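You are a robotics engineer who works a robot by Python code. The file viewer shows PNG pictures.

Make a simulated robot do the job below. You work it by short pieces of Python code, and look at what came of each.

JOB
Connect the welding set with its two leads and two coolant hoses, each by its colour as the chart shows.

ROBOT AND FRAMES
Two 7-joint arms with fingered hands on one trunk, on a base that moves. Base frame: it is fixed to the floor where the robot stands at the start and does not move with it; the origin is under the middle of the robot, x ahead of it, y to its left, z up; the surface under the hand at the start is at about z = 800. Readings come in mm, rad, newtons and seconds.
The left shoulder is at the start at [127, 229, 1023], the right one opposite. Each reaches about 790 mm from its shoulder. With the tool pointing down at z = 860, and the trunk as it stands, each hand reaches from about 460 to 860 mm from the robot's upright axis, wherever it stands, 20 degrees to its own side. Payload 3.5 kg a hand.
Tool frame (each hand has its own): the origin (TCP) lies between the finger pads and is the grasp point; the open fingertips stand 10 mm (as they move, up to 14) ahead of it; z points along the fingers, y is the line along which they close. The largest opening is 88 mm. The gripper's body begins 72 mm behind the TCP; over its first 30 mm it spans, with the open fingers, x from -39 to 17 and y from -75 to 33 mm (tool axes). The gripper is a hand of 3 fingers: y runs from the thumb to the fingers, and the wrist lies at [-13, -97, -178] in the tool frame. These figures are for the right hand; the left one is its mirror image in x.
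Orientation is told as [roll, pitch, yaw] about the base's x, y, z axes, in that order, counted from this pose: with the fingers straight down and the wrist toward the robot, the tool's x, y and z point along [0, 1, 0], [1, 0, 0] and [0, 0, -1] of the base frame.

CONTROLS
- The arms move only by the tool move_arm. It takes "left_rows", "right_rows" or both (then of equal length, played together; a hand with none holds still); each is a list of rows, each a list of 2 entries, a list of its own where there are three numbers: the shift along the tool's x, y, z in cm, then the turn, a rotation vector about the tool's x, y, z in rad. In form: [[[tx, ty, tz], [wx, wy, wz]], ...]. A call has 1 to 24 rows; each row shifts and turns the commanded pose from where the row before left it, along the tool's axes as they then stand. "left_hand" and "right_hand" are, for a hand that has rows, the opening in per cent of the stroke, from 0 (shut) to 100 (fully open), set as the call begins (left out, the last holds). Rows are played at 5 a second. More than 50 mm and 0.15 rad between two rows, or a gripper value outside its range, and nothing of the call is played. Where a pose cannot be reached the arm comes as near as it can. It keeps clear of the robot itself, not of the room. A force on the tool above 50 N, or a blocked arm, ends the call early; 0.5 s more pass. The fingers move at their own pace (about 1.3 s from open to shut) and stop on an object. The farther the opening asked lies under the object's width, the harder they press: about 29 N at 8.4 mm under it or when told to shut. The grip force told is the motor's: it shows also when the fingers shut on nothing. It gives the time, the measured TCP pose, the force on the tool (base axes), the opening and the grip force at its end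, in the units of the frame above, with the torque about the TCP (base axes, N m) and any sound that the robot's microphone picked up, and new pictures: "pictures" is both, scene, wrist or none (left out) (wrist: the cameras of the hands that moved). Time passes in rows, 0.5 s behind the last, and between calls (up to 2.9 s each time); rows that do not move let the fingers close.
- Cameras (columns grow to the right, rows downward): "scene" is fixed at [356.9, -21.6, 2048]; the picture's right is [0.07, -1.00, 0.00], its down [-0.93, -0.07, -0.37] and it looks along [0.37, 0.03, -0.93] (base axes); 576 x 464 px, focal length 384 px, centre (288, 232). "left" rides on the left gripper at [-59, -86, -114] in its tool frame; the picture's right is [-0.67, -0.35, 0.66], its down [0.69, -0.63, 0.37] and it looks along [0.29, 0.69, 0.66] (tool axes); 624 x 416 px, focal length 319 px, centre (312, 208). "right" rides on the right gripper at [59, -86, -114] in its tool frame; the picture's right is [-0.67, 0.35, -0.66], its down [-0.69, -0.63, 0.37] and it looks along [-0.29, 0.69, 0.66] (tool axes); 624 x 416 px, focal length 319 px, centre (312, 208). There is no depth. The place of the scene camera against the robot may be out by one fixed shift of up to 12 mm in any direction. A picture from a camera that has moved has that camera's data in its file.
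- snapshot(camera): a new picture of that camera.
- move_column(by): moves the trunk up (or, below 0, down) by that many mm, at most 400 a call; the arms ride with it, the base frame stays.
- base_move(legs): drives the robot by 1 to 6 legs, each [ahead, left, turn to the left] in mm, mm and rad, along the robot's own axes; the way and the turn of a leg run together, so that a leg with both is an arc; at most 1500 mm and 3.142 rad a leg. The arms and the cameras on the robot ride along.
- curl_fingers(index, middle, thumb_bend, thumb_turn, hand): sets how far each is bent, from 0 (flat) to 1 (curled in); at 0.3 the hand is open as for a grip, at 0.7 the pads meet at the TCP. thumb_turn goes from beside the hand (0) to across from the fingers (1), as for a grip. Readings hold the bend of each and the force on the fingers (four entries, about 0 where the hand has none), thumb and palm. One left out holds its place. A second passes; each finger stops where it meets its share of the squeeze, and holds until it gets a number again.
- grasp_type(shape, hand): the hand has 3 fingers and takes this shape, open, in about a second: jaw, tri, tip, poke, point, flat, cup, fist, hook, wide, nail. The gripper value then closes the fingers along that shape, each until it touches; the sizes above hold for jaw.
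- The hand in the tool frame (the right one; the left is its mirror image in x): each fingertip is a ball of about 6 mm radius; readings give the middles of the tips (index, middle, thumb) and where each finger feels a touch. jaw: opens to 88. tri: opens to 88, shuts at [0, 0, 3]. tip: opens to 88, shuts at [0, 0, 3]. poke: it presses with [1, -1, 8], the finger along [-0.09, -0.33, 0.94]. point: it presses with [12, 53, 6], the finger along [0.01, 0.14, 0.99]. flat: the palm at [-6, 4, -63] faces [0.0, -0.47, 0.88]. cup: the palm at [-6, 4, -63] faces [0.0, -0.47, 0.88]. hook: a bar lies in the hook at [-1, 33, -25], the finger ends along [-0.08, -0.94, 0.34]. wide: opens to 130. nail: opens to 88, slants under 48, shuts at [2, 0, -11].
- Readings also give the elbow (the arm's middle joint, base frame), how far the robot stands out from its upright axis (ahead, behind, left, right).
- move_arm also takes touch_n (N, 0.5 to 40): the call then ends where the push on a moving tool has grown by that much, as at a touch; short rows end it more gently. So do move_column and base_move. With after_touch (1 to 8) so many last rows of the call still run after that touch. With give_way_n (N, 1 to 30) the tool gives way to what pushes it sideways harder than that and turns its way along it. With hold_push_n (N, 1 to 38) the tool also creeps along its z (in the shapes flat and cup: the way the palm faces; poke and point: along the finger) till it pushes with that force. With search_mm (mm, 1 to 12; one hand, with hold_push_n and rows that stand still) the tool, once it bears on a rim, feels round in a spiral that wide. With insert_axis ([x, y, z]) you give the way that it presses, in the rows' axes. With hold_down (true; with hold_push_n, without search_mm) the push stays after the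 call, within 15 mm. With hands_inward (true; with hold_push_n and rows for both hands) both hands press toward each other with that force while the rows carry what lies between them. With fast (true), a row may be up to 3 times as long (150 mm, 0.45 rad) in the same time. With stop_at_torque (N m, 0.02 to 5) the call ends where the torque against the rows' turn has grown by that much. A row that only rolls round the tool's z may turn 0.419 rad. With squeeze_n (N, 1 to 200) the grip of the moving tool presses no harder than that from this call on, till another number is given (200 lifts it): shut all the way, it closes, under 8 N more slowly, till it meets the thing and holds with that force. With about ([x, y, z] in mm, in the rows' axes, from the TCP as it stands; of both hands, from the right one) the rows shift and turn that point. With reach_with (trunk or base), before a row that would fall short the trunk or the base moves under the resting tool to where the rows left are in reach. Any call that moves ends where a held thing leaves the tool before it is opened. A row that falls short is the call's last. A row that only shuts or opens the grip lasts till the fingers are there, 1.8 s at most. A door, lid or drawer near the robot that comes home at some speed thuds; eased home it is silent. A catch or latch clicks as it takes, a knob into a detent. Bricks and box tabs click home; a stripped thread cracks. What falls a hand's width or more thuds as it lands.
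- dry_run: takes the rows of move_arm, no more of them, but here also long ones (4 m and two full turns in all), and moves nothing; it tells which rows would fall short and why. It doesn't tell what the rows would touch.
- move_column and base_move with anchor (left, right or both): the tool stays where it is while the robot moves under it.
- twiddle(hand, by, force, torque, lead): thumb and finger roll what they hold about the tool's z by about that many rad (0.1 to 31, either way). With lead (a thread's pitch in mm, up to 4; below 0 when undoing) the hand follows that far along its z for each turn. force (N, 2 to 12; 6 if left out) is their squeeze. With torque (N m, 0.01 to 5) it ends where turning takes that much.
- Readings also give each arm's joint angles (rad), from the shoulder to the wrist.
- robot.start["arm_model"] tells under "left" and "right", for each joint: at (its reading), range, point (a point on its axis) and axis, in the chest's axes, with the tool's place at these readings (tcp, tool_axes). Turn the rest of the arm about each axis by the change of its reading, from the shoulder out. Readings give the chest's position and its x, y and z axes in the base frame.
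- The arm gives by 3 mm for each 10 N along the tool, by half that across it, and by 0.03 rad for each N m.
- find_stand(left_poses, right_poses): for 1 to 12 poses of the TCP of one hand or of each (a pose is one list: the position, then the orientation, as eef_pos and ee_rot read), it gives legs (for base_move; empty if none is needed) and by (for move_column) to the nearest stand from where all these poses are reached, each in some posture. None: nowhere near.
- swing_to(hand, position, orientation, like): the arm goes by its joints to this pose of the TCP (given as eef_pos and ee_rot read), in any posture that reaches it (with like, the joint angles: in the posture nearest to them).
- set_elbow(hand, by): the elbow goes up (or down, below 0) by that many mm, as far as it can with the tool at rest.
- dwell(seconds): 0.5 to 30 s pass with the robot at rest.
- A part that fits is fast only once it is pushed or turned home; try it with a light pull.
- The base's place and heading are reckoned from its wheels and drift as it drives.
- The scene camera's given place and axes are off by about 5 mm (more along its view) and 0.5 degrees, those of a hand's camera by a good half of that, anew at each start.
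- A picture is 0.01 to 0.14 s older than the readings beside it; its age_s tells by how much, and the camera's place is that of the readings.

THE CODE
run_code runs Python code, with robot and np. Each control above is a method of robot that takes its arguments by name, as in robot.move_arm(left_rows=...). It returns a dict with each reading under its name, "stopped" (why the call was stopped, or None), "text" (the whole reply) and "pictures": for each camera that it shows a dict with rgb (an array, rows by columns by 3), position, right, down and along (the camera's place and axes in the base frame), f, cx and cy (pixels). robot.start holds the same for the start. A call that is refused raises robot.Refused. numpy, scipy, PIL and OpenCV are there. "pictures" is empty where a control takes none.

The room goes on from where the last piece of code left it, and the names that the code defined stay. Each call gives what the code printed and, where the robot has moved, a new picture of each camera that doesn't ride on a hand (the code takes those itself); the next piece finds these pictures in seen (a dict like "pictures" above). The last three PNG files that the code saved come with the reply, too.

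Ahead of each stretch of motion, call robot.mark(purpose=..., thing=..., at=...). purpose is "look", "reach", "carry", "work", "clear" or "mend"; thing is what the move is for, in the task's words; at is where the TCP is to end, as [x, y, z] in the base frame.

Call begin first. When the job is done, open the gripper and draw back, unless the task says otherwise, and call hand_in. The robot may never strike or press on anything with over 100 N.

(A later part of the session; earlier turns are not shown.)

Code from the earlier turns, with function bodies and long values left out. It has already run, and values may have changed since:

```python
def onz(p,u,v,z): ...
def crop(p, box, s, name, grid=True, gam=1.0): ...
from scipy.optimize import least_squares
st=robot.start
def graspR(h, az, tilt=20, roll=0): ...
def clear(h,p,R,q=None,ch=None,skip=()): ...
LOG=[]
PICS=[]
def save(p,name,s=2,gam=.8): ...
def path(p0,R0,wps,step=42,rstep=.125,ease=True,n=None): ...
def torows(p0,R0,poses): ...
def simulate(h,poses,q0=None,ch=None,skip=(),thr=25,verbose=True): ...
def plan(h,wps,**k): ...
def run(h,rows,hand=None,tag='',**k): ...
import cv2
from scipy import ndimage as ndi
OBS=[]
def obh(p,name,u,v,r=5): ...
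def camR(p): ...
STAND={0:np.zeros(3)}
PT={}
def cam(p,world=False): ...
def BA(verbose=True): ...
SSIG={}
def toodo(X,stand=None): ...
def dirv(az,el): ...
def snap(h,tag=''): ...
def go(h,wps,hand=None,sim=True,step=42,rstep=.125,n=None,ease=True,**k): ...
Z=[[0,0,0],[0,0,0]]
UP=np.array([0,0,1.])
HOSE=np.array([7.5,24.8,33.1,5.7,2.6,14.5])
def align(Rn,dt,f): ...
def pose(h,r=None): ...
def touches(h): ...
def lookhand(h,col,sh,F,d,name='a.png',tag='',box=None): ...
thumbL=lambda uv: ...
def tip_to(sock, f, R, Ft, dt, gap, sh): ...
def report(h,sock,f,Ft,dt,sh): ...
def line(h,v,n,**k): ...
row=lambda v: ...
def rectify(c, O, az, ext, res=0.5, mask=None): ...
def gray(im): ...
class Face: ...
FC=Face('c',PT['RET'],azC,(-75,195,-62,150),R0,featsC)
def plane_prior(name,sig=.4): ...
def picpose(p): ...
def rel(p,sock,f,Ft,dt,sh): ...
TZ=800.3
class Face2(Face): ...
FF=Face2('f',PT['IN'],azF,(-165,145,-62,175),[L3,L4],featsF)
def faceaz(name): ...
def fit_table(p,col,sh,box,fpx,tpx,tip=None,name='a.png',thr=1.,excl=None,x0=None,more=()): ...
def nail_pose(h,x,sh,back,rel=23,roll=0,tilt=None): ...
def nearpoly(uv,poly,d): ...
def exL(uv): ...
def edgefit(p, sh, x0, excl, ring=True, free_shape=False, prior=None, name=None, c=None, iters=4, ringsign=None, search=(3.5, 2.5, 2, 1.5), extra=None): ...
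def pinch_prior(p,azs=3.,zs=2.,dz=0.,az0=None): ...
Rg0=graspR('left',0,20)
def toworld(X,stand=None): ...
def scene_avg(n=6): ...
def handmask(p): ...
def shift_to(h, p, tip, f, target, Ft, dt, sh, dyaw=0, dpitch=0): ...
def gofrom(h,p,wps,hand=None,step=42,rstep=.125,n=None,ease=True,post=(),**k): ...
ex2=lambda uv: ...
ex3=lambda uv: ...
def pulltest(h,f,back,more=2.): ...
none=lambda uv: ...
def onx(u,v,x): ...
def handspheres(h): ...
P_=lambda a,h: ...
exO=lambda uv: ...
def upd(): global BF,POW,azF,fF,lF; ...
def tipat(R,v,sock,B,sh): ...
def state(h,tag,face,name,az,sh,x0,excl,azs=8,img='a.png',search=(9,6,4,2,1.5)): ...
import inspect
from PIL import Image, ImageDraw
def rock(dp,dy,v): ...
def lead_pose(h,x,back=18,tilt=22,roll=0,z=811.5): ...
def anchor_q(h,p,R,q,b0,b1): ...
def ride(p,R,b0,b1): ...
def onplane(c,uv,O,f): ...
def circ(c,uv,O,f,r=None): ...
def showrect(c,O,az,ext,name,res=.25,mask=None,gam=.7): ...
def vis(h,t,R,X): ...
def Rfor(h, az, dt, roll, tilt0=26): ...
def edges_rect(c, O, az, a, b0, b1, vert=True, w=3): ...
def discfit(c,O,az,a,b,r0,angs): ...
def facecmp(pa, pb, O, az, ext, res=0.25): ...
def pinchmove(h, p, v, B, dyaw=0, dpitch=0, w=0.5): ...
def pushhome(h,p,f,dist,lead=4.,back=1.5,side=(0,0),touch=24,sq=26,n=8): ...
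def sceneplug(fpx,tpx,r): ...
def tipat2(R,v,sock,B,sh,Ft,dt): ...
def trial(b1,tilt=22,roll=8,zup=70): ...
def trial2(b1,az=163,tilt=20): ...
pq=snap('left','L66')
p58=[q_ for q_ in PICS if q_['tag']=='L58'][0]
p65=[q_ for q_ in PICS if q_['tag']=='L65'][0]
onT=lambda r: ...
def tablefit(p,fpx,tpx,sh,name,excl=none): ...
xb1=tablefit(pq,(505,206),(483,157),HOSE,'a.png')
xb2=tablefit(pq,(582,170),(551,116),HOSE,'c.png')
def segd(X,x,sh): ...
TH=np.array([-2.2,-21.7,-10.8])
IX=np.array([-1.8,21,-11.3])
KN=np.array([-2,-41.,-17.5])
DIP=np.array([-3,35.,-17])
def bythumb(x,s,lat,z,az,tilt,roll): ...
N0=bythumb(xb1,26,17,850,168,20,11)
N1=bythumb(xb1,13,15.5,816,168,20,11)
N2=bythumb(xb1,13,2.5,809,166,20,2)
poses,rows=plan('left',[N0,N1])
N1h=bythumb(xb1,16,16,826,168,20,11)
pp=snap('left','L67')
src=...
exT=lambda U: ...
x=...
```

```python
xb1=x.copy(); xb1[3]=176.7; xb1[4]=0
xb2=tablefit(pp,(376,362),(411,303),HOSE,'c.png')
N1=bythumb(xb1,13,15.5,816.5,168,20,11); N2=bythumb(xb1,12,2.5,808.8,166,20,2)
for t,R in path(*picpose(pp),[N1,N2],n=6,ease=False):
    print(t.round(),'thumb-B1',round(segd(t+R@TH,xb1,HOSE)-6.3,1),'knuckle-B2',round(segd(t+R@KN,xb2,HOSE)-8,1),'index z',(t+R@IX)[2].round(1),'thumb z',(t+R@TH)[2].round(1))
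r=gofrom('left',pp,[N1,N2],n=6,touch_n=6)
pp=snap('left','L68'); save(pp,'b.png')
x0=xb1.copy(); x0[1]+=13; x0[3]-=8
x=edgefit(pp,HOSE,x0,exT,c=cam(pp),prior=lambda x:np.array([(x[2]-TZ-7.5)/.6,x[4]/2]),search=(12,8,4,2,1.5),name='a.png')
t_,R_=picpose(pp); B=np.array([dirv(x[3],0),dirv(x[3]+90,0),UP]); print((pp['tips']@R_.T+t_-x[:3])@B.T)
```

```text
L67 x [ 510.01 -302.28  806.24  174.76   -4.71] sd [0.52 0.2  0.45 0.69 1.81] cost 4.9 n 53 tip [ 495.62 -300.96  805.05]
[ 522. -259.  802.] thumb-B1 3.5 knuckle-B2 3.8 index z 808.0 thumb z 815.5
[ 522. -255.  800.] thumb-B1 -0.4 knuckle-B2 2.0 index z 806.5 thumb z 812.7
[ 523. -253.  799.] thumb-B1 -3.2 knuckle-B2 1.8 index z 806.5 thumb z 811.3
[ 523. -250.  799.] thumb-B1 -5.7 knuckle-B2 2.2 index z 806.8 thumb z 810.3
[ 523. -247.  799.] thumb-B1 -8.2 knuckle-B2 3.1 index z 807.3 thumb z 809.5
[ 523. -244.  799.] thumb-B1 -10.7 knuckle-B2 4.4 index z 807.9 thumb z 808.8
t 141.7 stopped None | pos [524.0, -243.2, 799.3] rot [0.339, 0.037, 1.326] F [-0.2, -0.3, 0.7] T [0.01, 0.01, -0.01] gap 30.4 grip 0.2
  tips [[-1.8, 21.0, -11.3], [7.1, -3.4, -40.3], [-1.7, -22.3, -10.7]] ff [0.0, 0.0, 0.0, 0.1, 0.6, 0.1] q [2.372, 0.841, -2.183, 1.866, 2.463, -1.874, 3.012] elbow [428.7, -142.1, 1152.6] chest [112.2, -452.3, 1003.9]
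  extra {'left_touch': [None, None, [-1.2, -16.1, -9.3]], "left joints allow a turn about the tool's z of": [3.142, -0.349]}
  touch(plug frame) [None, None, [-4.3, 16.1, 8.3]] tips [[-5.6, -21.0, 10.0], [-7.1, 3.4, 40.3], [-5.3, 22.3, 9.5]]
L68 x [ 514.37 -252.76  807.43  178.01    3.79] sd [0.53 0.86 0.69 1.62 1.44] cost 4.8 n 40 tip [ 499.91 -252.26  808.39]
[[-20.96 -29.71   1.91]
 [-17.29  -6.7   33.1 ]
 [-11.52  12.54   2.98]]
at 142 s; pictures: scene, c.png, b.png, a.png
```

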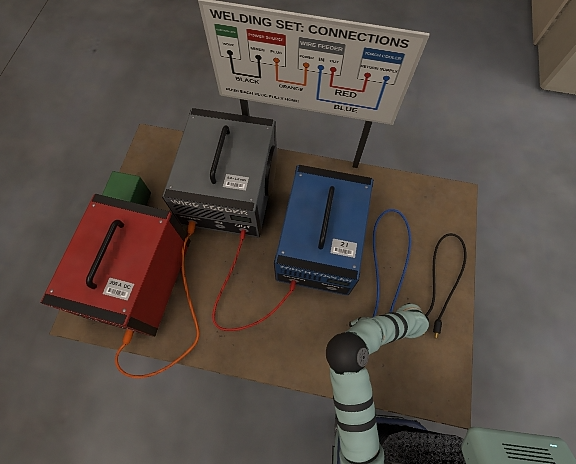

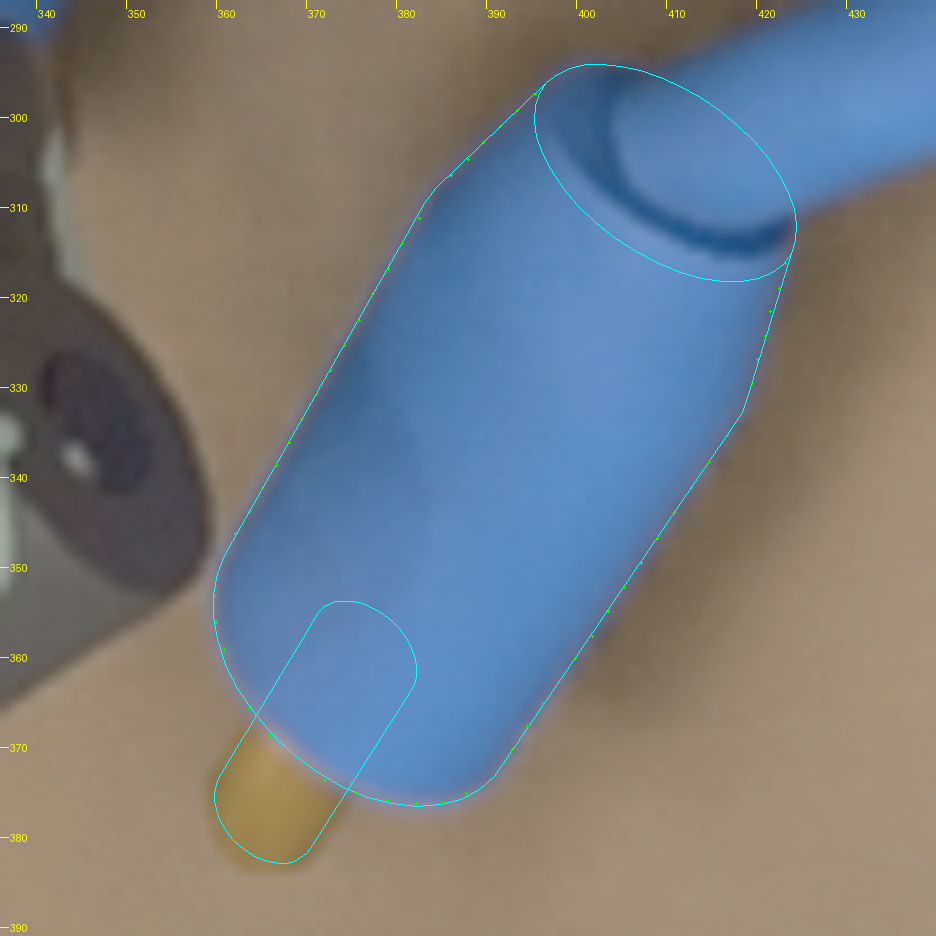

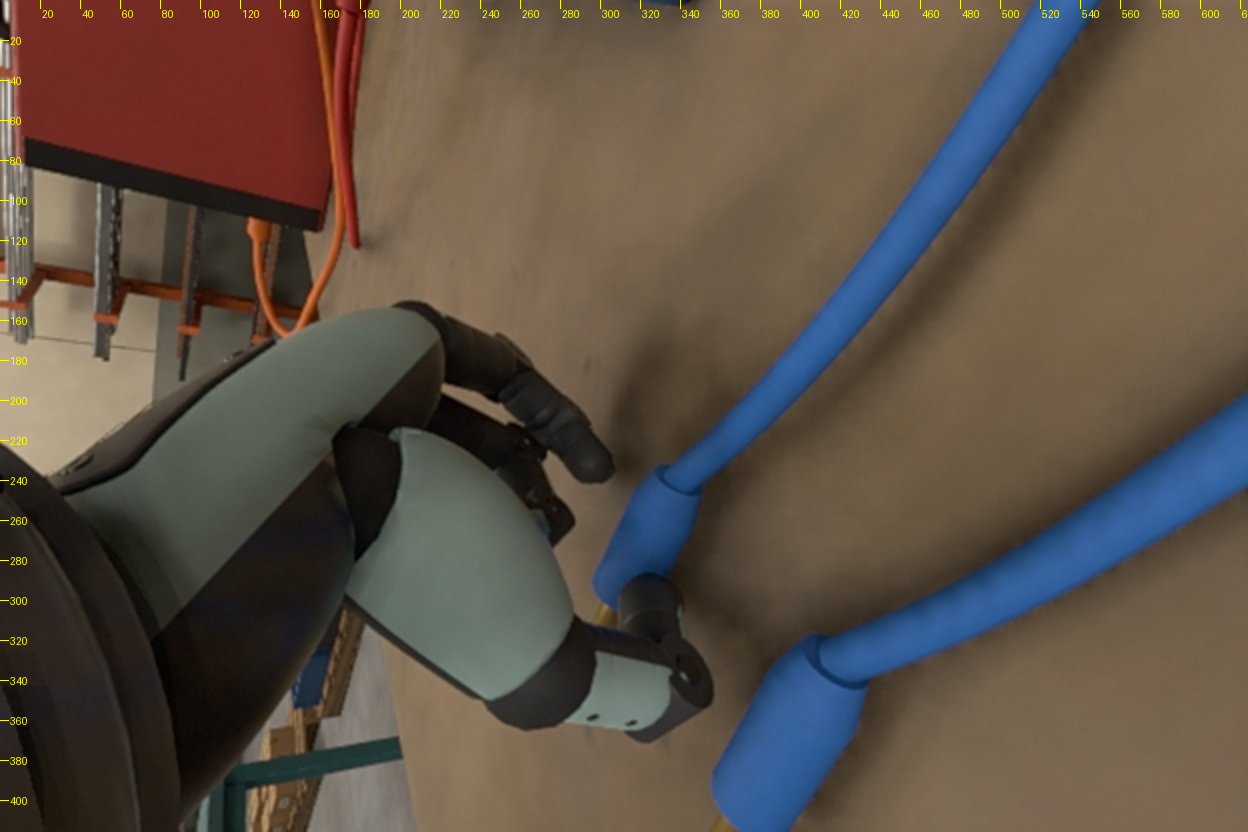

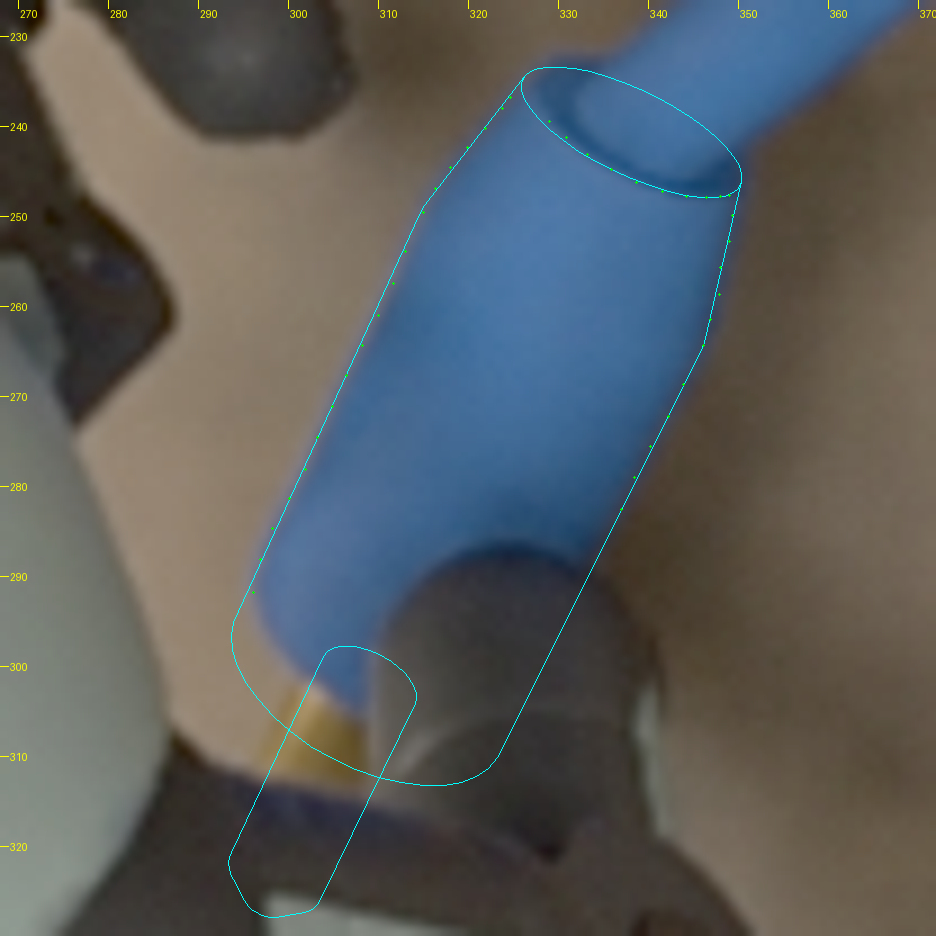

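```python
x0=x.copy(); x0[3]=172; x0[4]=-2; x0[0]+=1
x=edgefit(pp,HOSE,x0,exT,c=cam(pp),prior=lambda x:np.array([(x[2]-TZ-7.5)/.6,x[4]/3]),search=(5,3,2,1.5),name='c.png')
B=np.array([dirv(x[3],0),dirv(x[3]+90,0),UP]); tr=(pp['tips']@R_.T+t_-x[:3])@B.T; print(tr)
s_mid=-(tr[0,0]+tr[2,0])/2
p2,R2=t_-B[0]*(15.5-s_mid)-UP*1.2+B[1]*2,graspR('left',166.5,20,0.5)
rows=torows(t_,R_,path(t_,R_,[(p2,R2)],n=2,ease=False))+[Z]*5
r=run('left',rows,hand=0,squeeze_n=12,hold_push_n=3); touches('left')
pp=snap('left','L69')
xh=edgefit(pp,HOSE,np.array([9,2.3,9,2,-2.]),exL,prior=pinch_prior(pp,azs=6,zs=3),search=(9,6,4,2,1.5),name='a.png')
```

```text
L68 x [ 515.01 -249.18  804.43  172.1    -0.33] sd [0.58 0.66 0.51 0.71 0.67] cost 7.9 n 52 tip [ 500.64 -247.19  804.34]
[[-17.66 -28.07   4.92]
 [-16.37  -4.81  36.11]
 [-12.61  14.92   5.98]]
t 143.6 stopped None | pos [523.6, -246.2, 798.7] rot [0.349, 0.01, 1.333] F [0.3, -0.1, 1.6] T [0.03, -0.02, 0.0] gap 6.8 grip 12.1
  tips [[-3.1, 6.0, -9.9], [7.3, -3.7, -43.7], [-2.2, -15.8, -11.0]] ff [13.0, 0.0, 0.0, 0.0, 12.7, 0.0] q [2.374, 0.808, -2.197, 1.847, 2.485, -1.888, 3.03] elbow [431.1, -150.8, 1154.5] chest [112.0, -452.3, 1003.9]
  extra {'left_mean force': [0.02, 0.06, 0.55], 'left_touch': [[-2.6, 3.3, -9.0], None, [-1.0, -12.3, -10.7]], 'right_mean force': [-0.07, -0.07, -0.11], "left joints allow a turn about the tool's z of": [3.142, -0.349]}
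  touch(plug frame) [[-5.5, -3.3, 7.6], None, [-4.6, 12.3, 9.7]] tips [[-6.3, -6.0, 8.2], [-8.1, 3.7, 43.6], [-5.8, 15.8, 9.6]]
L69 x [ 9.28  3.79  5.9   2.85 -0.98] sd [0.78 0.61 0.51 0.69 0.66] cost 5.8 n 49 tip [23.76  4.51  5.66]
at 144 s; pictures: scene, c.png, a.png
```

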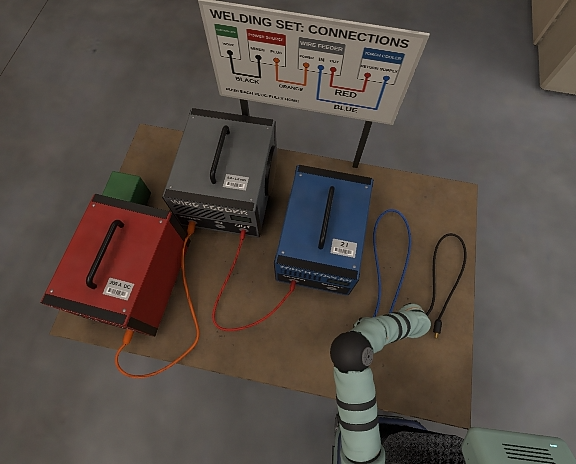

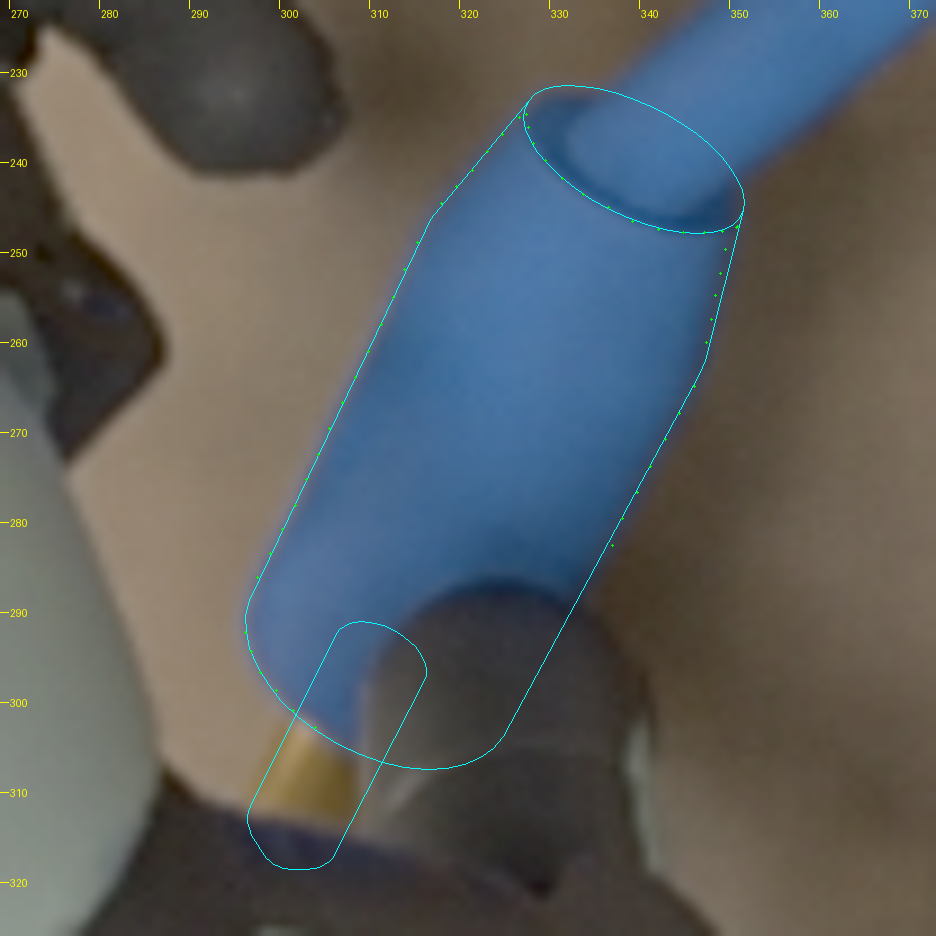

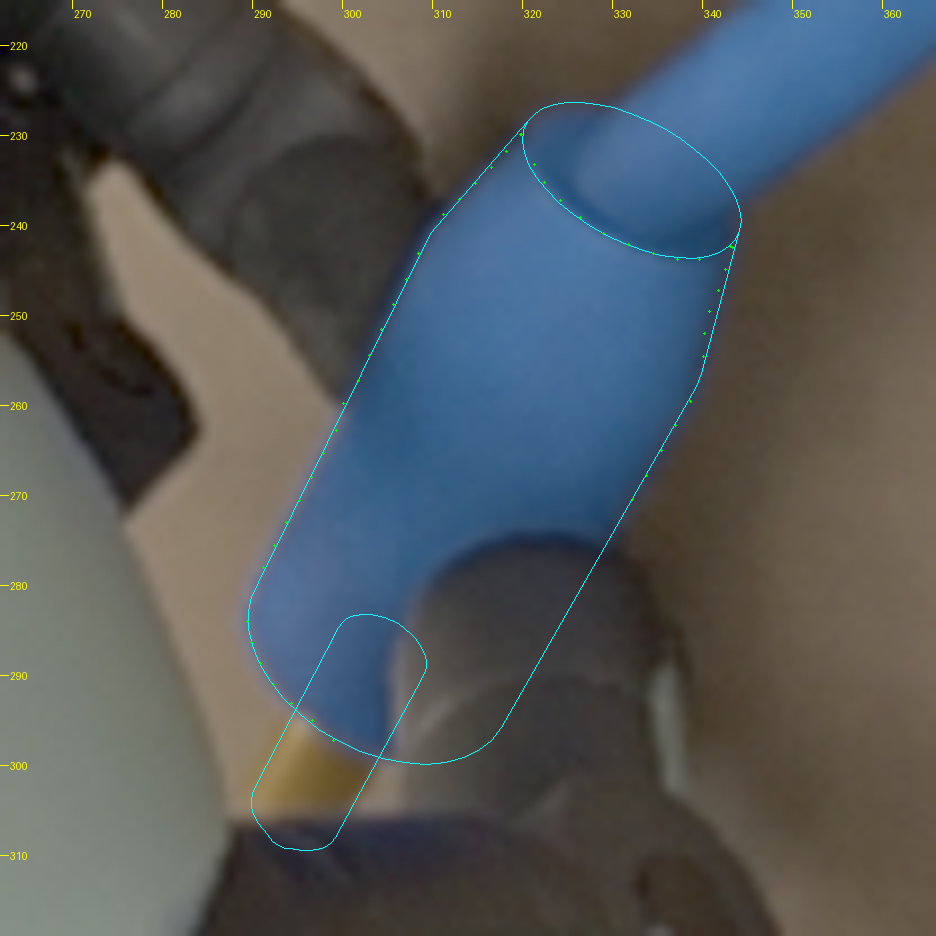

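```python
for i in (33,34,35,40): print(LOG[i][1]['left_finger_gap'],LOG[i][1]['left_fingertips'],LOG[i][1].get('left_touch'),LOG[i][1]['left_eef_pos'])
P={q_['tag']:q_ for q_ in PICS if q_.get('tag')}
fix=lambda x:np.array([(x[2]-TZ-x[5]+.1)/.15,x[4]/.7])
y=edgefit(P['L67'],HOSE,np.r_[510,-302.3,807.7,174.8,0],none,c=cam(P['L67']),prior=fix,free_shape=True,search=(4,3,2,1.5),name='a.png')
y=edgefit(P['L67'],HOSE,np.r_[512,-263.2,807.7,176.8,0],exT,c=cam(P['L67']),prior=fix,free_shape=True,search=(4,3,2,1.5),name='b.png')
c=cam(P['L66'])
for nm,pts in (('B1',[(483,161),(505.5,206),(515.8,229)]),('B2',[(553,119),(582,172),(597,196)])):
    X=[onz(c,*u,807.7) for u in pts]; print(nm,np.linalg.norm(X[1]-X[0]),np.linalg.norm(X[2]-X[1]))
crop(P['L66'],(525,100,615,205),9,'c.png',1)
```

```text
8.3 [[-3.7, 8.6, -11.3], [7.3, -2.1, -49.2], [-2.0, -12.8, -12.1]] [[-3.5, 5.1, -11.5], None, [-2.0, -8.9, -13.5]] [623.8, 114.0, 796.5]
8.1 [[-3.5, 8.2, -11.1], [7.3, -2.1, -49.2], [-2.0, -12.8, -12.1]] [[-4.0, 4.7, -12.4], None, [-1.7, -8.8, -12.7]] [782.2, 168.6, 843.0]
8.1 [[-3.5, 8.2, -11.1], [7.3, -2.1, -49.2], [-2.9, -13.2, -11.9]] [[-3.5, 5.2, -11.8], None, [-2.9, -9.4, -12.7]] [791.8, 162.0, 838.9]
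8.7 [[-2.8, 8.3, -11.3], [6.8, -3.1, -45.4], [-1.9, -12.7, -12.4]] [[-2.8, 6.4, -9.2], None, [-1.7, -9.0, -11.3]] [806.5, 160.8, 843.7]
L67 x [ 510.91 -302.87  807.64  176.47   -0.38    7.44   24.02   31.96    5.45] sd [0.23 0.11 0.15 0.4  0.82] cost 5.3 n 65 tip [ 496.44 -301.98  807.54]
L67 x [ 512.71 -263.77  807.61  176.15   -0.02    7.41   24.63   33.27    5.39] sd [1.17 0.27 0.16 0.75 0.69] cost 1.2 n 44 tip [ 498.24 -262.8   807.6 ]
B1 31.428440018150035 14.416488888184775
B2 32.19792283120962 13.542978452158573
at 144 s; pictures: a.png, b.png, c.png
```

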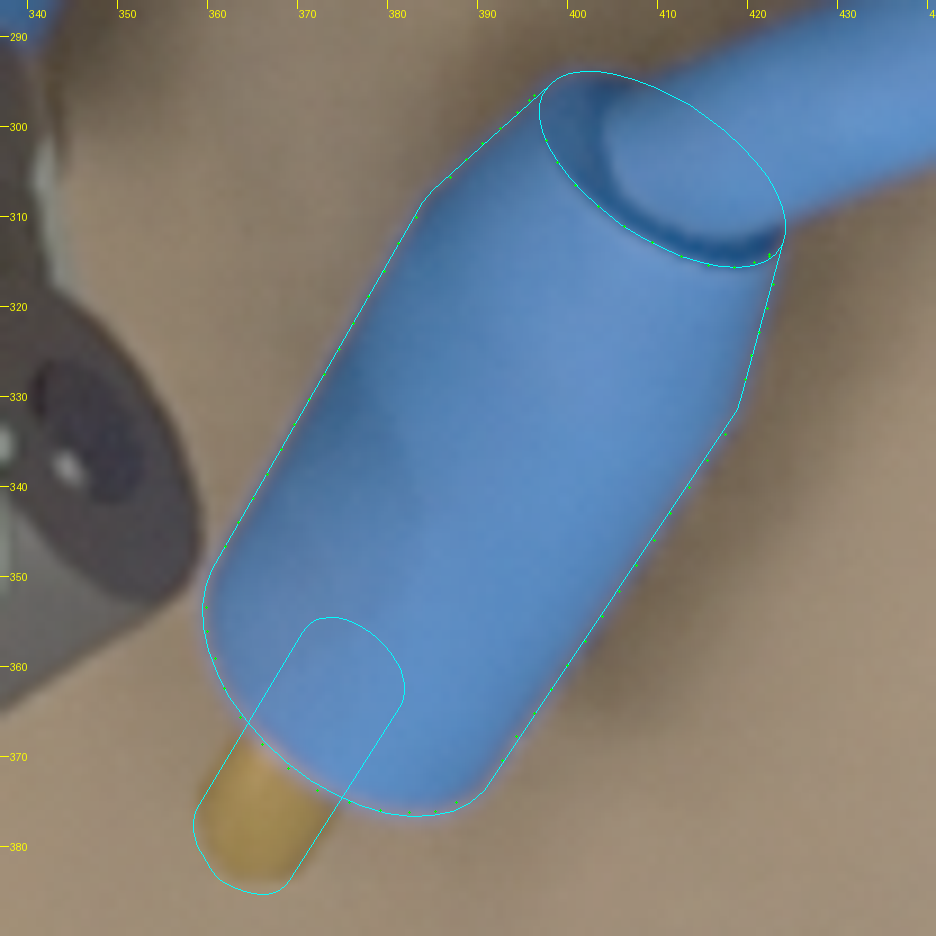

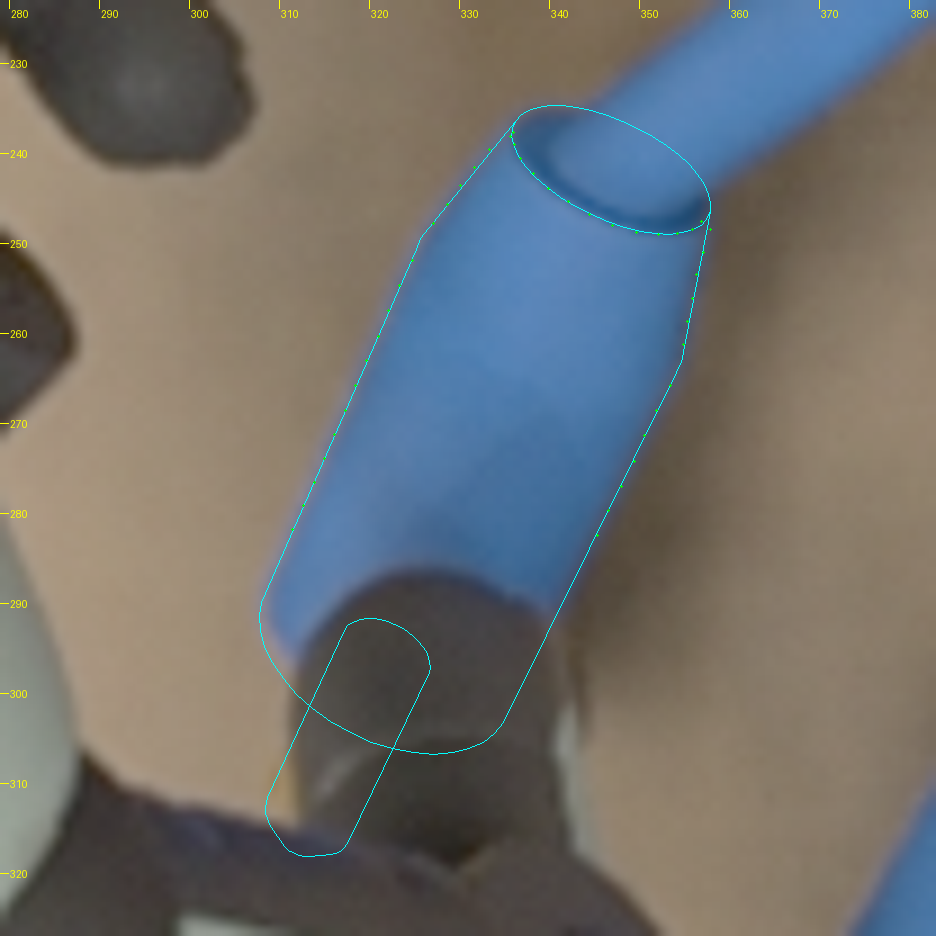

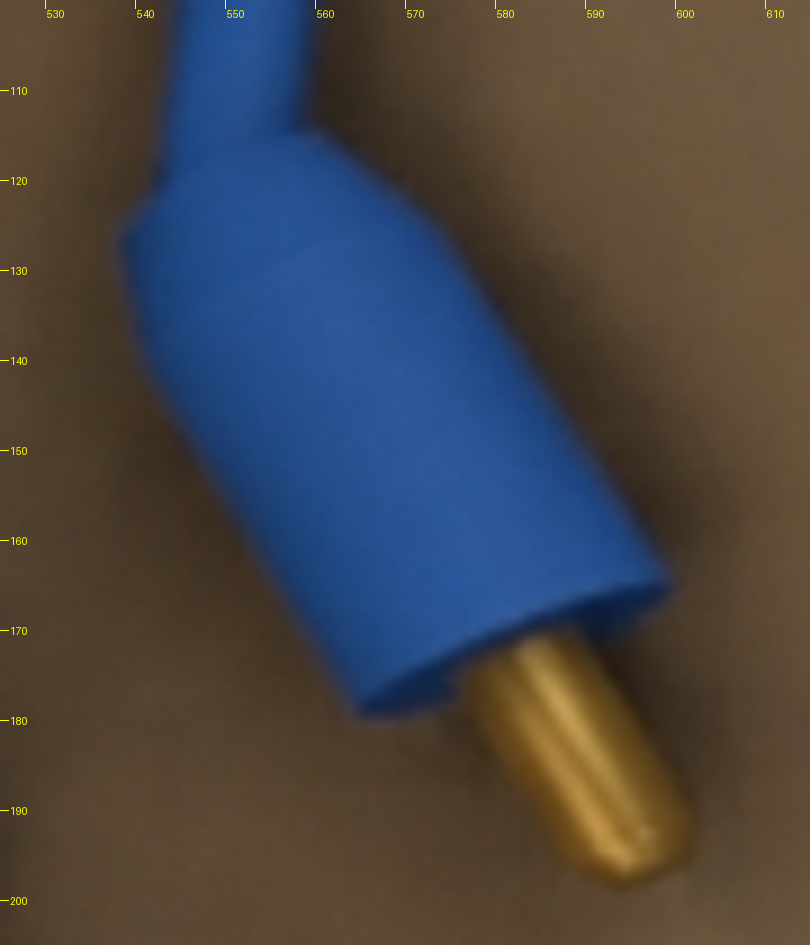

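```python
BLUE=(7.42,23.8,31.5,5.4,2.9,14.0)
def pp2(p,zs=1.2,azs=6):
    g=pinch_prior(p,azs=azs,zs=zs); return lambda x:g(x)*[1.4,1,1,1]
xh=edgefit(pp,BLUE,xh,exL,prior=pp2(pp),search=(4,2,1.5),name='a.png'); Ft,dt=Rg0.T@xh[:3],Rg0.T@dirv(*xh[3:])
SUP=toodo(PT['SUP']); azC=faceaz('c'); fC=dirv(azC,0); lC=dirv(azC+90,0); BC=np.array([fC,lC,UP])
Rs=graspR('left',azC-2,23,12); ps_=tipat(Rs,(-24,-2,1),SUP,BC,BLUE)
robot.mark(purpose='carry',thing='blue hose plug to cooler SUPPLY',at=ps_.tolist())
p,R=pose('left')
ws=[(p+[3,12,48],graspR('left',152,20,0)),(np.array([548,-180,880.]),graspR('left',75,21,5)),(ps_,Rs)]
poses,rows=plan('left',ws,n=24); print(max(np.linalg.norm(r_[1]) for r_ in rows)); simulate('left',poses); print(robot.dry_run(left_rows=rows)['text'][:60])
```

```text
L69 x [6.88 5.84 7.76 4.5  0.16] sd [0.48 0.39 0.32 0.7  0.59] cost 4.1 n 49 tip [20.84  6.94  7.8 ]
0.13597776936970737
sim n 24 err 0.0 dq 0.27 q [ 1.92  1.62 -1.67  1.78  2.49 -1.06 -1.28] elbow [ 299.   44. 1086.] {}
every row is in reach
left fingertips at the last pose, as n
at 144 s; pictures: scene, a.png
```

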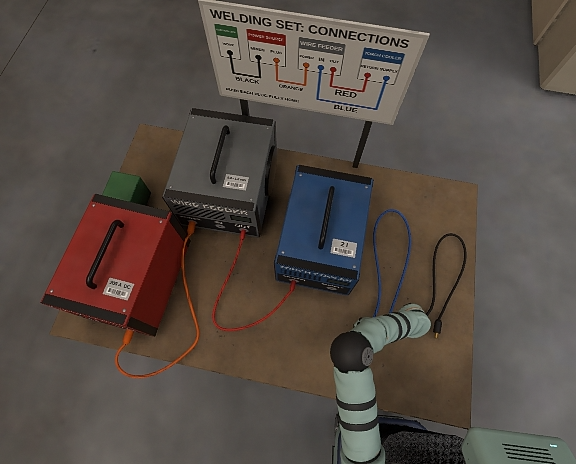

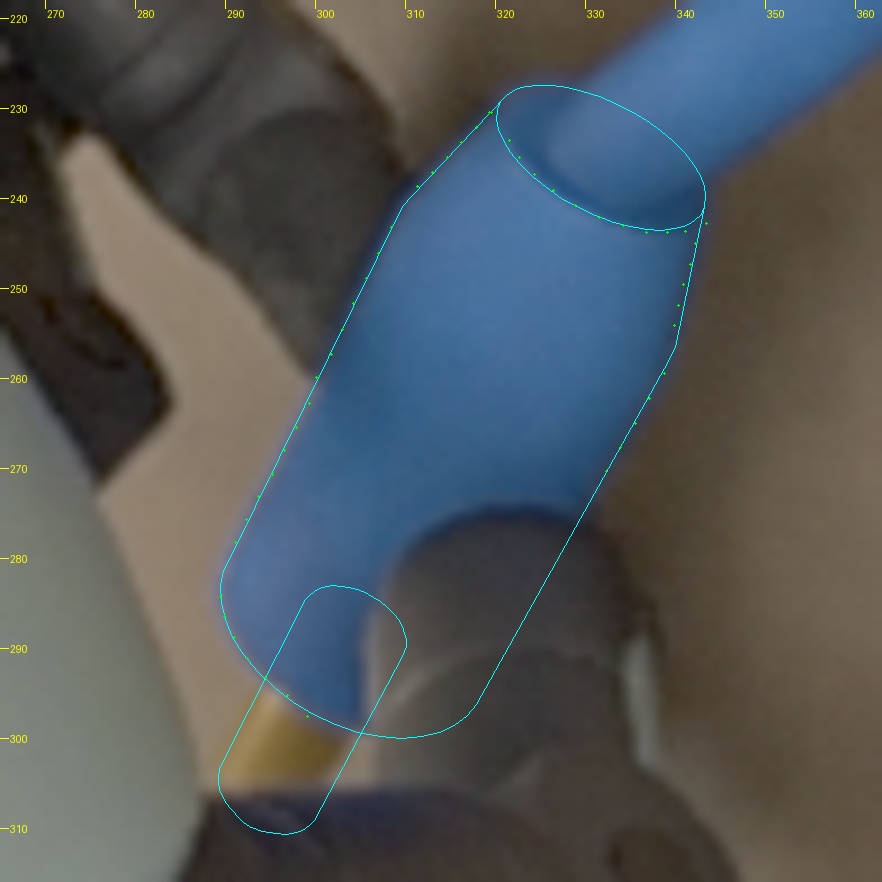

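```python
r=run('left',rows,squeeze_n=14); touches('left')
def state2(h,tag,face,name,az,sh,x0,excl,zs=1.2,azs=8,search=(9,6,4,2,1.5),img='a.png'):
    p=snap(h,tag); x=edgefit(p,sh,x0,excl,prior=pp2(p,zs,azs),search=search,name=img)
    n=face.add(p) if face else 0
    if n: BA(False)
    R0=graspR(h,0,20); Ft,dt=R0.T@x[:3],R0.T@dirv(*x[3:]); f=dirv(az,0)
    tip=rel(p,toodo(PT[name]),f,Ft,dt,sh); print('   feats',n,'F(in,left,up)',np.array([f,np.cross(UP,f),UP])@np.array(st.get(h+'_mean force',st[h+'_wrist_force'])))
    return p,x,Ft,dt,tip
pp,xh,Ft,dt,tip=state2('left','L70',FC,'SUP',azC,BLUE,xh,exL); save(pp,'b.png')
```

```text
t 149.2 stopped None | pos [606.0, -135.3, 843.0] rot [0.398, 0.213, -1.728] F [0.7, 0.2, -0.3] T [-0.04, 0.0, 0.04] gap 5.8 grip 14.2
  tips [[-3.1, 6.0, -9.9], [7.3, -1.7, -50.2], [-1.0, -14.8, -10.9]] ff [15.8, 0.0, 0.1, 0.1, 15.9, 0.1] q [1.852, 1.628, -1.588, 1.782, 2.464, -1.079, -1.255] elbow [297.0, 46.0, 1081.3] chest [110.9, -451.3, 1006.0]
  extra {'left_touch': [[-3.0, 3.1, -10.0], None, [-1.5, -10.8, -11.3]], "left joints allow a turn about the tool's z of": [3.316, -0.698]}
  touch(plug frame) [[-6.2, -3.1, 8.4], None, [-5.3, 10.8, 10.1]] tips [[-6.3, -6.0, 8.2], [-10.3, 1.7, 49.7], [-4.7, 14.8, 9.9]]
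L70 x [ 7.59  5.72 11.29  4.9  17.54] sd [0.44 0.37 0.3  0.9  0.95] cost 3.9 n 52 tip [20.89  6.86 15.51]
   L70 tip rel socket (in,left,up) [-24.38  -2.81   5.4 ] front [-37.46  -2.48   0.41] yaw,pitch [-1.41 20.87]
   feats 0 F(in,left,up) [ 0.67  0.29 -0.3 ]
at 149 s; pictures: scene, a.png, b.png
```

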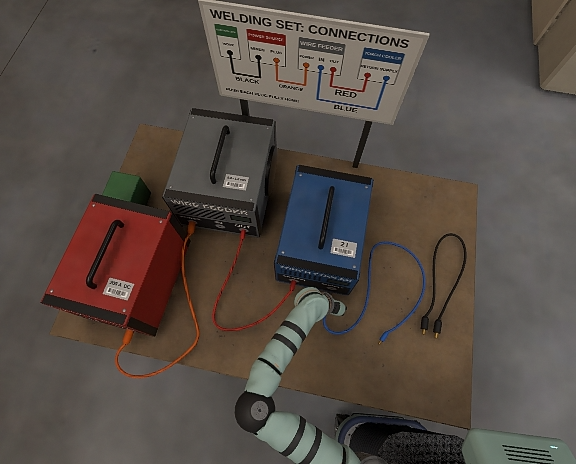

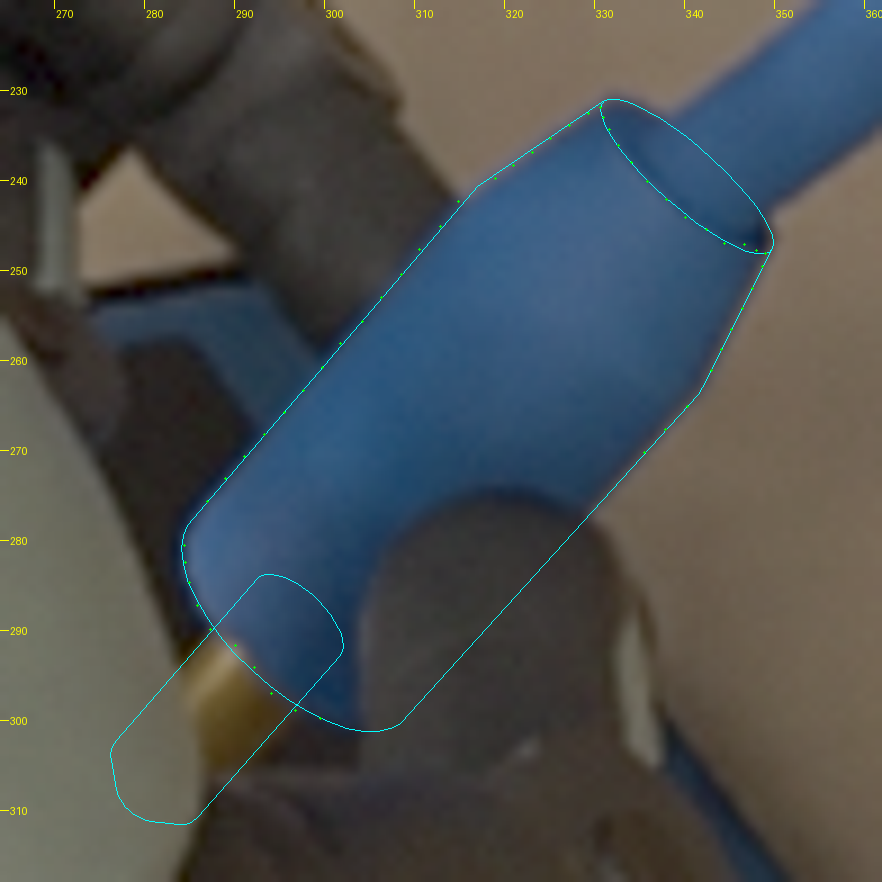

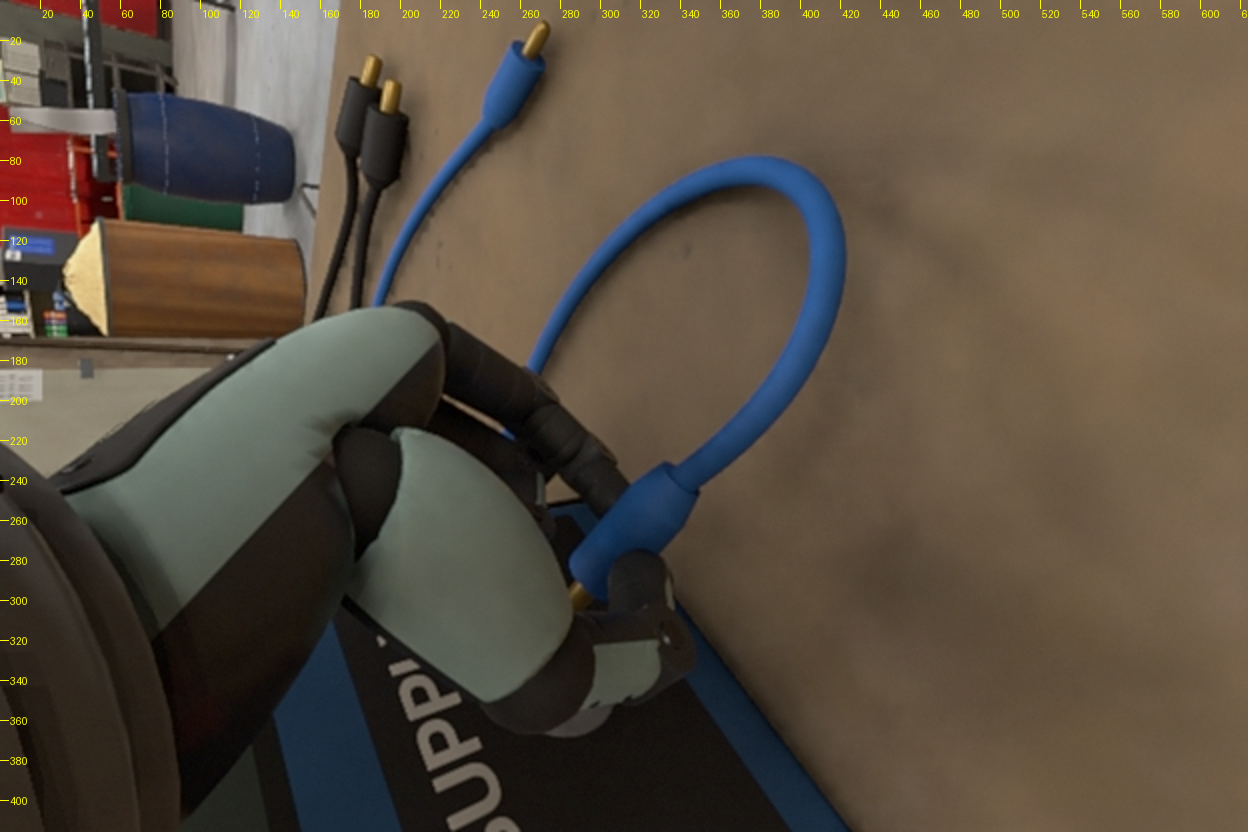

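```python
print(facecmp(pq,pp,PT['SUP'],azC,(-30,30,18,50)), discfit(cam(pq,True),PT['SUP'],azC,0,0,15,np.r_[0:360:15]), discfit(cam(pp,True),PT['SUP'],azC,0,0,15,np.r_[125:185:6]))
t_,R_=picpose(pp)
for dp in (-5,-7,-9):
    p2,R2=shift_to('left',pp,tip,fC,[4,0,1],Ft,dt,BLUE,1.5,dp); print(dp,clear('left',p2,R2))
p2,R2=shift_to('left',pp,tip,fC,[-6,0,-1.2],Ft,dt,BLUE,1.5,-7)
r=gofrom('left',pp,[(p2,R2)],n=4)
pp,xh,Ft,dt,tip=state2('left','L71',FC,'SUP',azC,BLUE,xh,exL); save(pp,'b.png')
print(facecmp(pq,pp,PT['SUP'],azC,(-30,30,18,50)))
```

```text
(array([-0.09, -1.66]), np.int64(15147), np.float64(10.294108038181655)) (array([ 0.48,  0.13, 16.49]), np.float64(0.5249775243667685)) (array([ 66.52, -30.07,  87.86]), np.float64(0.3149211270673504))
-5 {'fing': (15, 'blue'), 'thumb': (21, 'blue'), 'palm': (16, 'blue'), 'flange': (12, 'blue'), 'cam': (82, 'blue'), 'wrist': (18, 'blue')}
-7 {'fing': (15, 'blue'), 'thumb': (21, 'blue'), 'palm': (13, 'blue'), 'flange': (8, 'blue'), 'cam': (78, 'blue'), 'wrist': (14, 'blue')}
-9 {'fing': (15, 'blue'), 'thumb': (20, 'blue'), 'palm': (9, 'blue'), 'flange': (3, 'blue'), 'cam': (74, 'blue'), 'wrist': (9, 'blue')}
t 153.6 stopped None | pos [623.3, -135.4, 838.8] rot [0.276, 0.211, -1.73] F [1.3, -0.1, -0.1] T [-0.05, -0.04, 0.02] gap 5.8 grip 14.1
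  tips [[-3.1, 6.0, -9.9], [7.3, -1.7, -50.2], [-0.2, -15.1, -10.7]] ff [16.2, 0.0, 0.0, 0.0, 15.6, 0.0] q [1.873, 1.51, -1.602, 1.616, 2.557, -1.236, -1.178] elbow [327.1, 28.2, 1080.1] chest [111.1, -451.3, 1006.0]
  extra {'left_touch': [[-3.7, 3.2, -9.6], None, [-0.2, -12.7, -11.1]], "left joints allow a turn about the tool's z of": [3.316, -0.873]}
  touch(plug frame) [[-6.8, -3.2, 7.8], None, [-4.0, 12.7, 10.4]] tips [[-6.3, -6.0, 8.2], [-10.3, 1.7, 49.7], [-3.8, 15.1, 10.0]]
L71 x [ 8.39  5.61 12.03  3.68 19.75] sd [0.44 0.39 0.32 0.95 1.02] cost 3.3 n 49 tip [21.54  6.45 16.76]
   L71 tip rel socket (in,left,up) [-3.01 -1.34  1.22] front [-16.46  -0.96  -2.65] yaw,pitch [-1.63 16.04]
   feats 0 F(in,left,up) [ 1.3   0.06 -0.1 ]
(array([-1.26, -0.49]), np.int64(6830), np.float64(17.262793499082996))
at 154 s; pictures: scene, a.png, b.png
```

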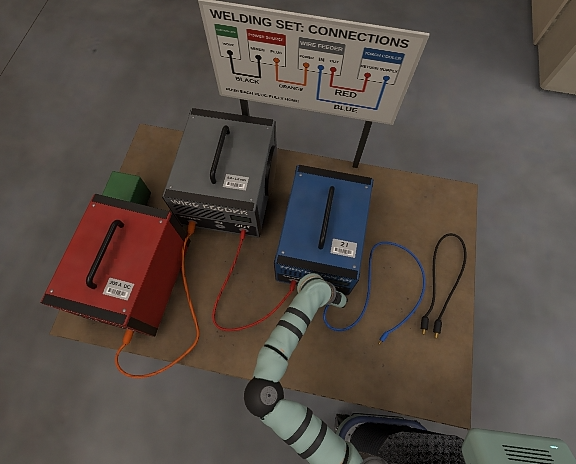

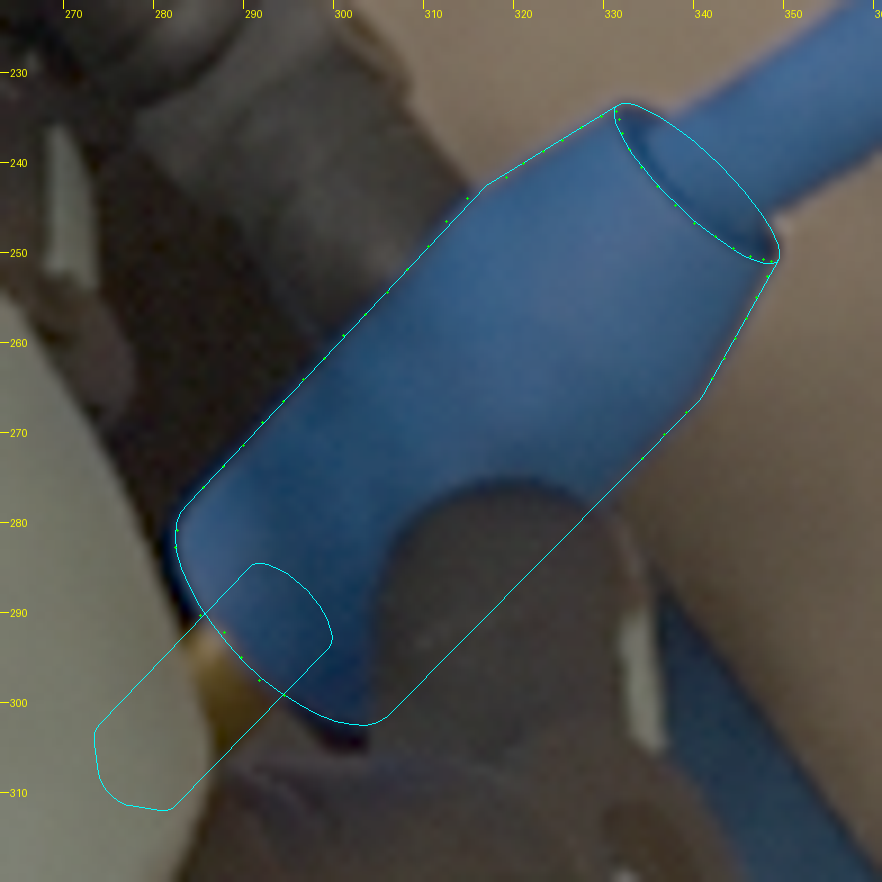

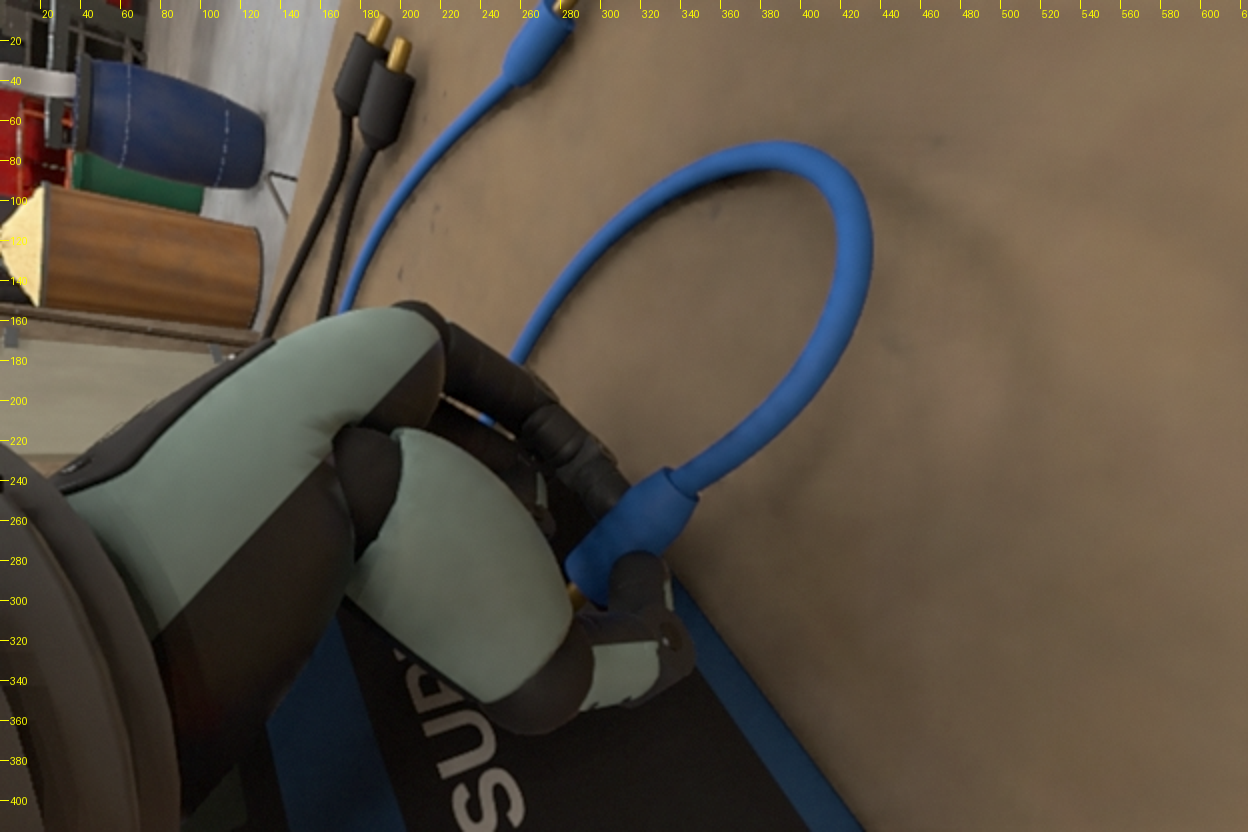

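```python
_hm=handmask
def handmask(p):
    m=_hm(p); return cv2.erode(m,np.ones((11,11),np.uint8),borderValue=1) if p.get('big',True) and p['h']=='left' and p.get('tag','')>='L69' else m
def facecmp2(pa,pb,O,az,ext,res=.25,name=None):
    if isinstance(pa,dict): A,ma=rectify(cam(pa,True),O,az,ext,res,handmask(pa))
    B_,mb=rectify(cam(pb,True),O,az,ext,res,handmask(pb)); A0,B0=A,B_
    hp=lambda X:ndi.gaussian_filter(X.astype(float).mean(2),4)
    A=hp(A); B_=hp(B_); m=ndi.binary_erosion((ma>0)&(mb>0),iterations=14); yy,xx=np.nonzero(m)
    s=least_squares(lambda x:ndi.map_coordinates(B_,[yy-x[1]/res,xx+x[0]/res],order=1)*x[2]+x[3]-A[m],[0,0,1,0.],x_scale=[1,1,.1,5])
    if name: Image.fromarray(np.vstack([A0*np.where(m,1,.5)[...,None],B0*np.where(m,1,.5)[...,None]]).clip(0,255).astype(np.uint8)).resize((A0.shape[1]*2,A0.shape[0]*4)).save(name)
    return s.x[:2].round(2),int(m.sum()),round(np.std(s.fun),1)
P={q_['tag']:q_ for q_ in PICS if q_.get('tag')}
refs=[t for t in P if t<'L30' and any(o[0] is P[t] and o[1] in('c_19','c_20') for o in OBS)]; print(refs)
ext=(-45,35,15,52)
for t in refs[:3]+['L66']:
    print(t,[facecmp2(P[t],P[k],PT['SUP'],azC,ext) for k in('L70','L71')])
print(facecmp2(P['L70'],P['L71'],PT['SUP'],azC,ext,name='a.png'))
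```

```text
['L1', 'L10', 'L14', 'L15', 'L24', 'L25', 'L26', 'L27']
L1 [(array([ 0.4 , -2.21]), 13606, np.float64(17.2)), (array([-0.47, -1.41]), 9201, np.float64(21.3))]
L10 [(array([ 0.87, -1.66]), 7769, np.float64(7.7)), (array([-0.78, -0.7 ]), 3047, np.float64(3.8))]
L14 [(array([ 0.64, -1.4 ]), 7280, np.float64(5.8)), (array([ 1.18, -0.55]), 2181, np.float64(2.7))]
L66 [(array([-0.11, -1.66]), 13474, np.float64(8.0)), (array([-1.07, -0.9 ]), 4774, np.float64(11.2))]
(array([-0.82,  0.8 ]), 4218, np.float64(5.0))
at 154 s; pictures: a.png
```

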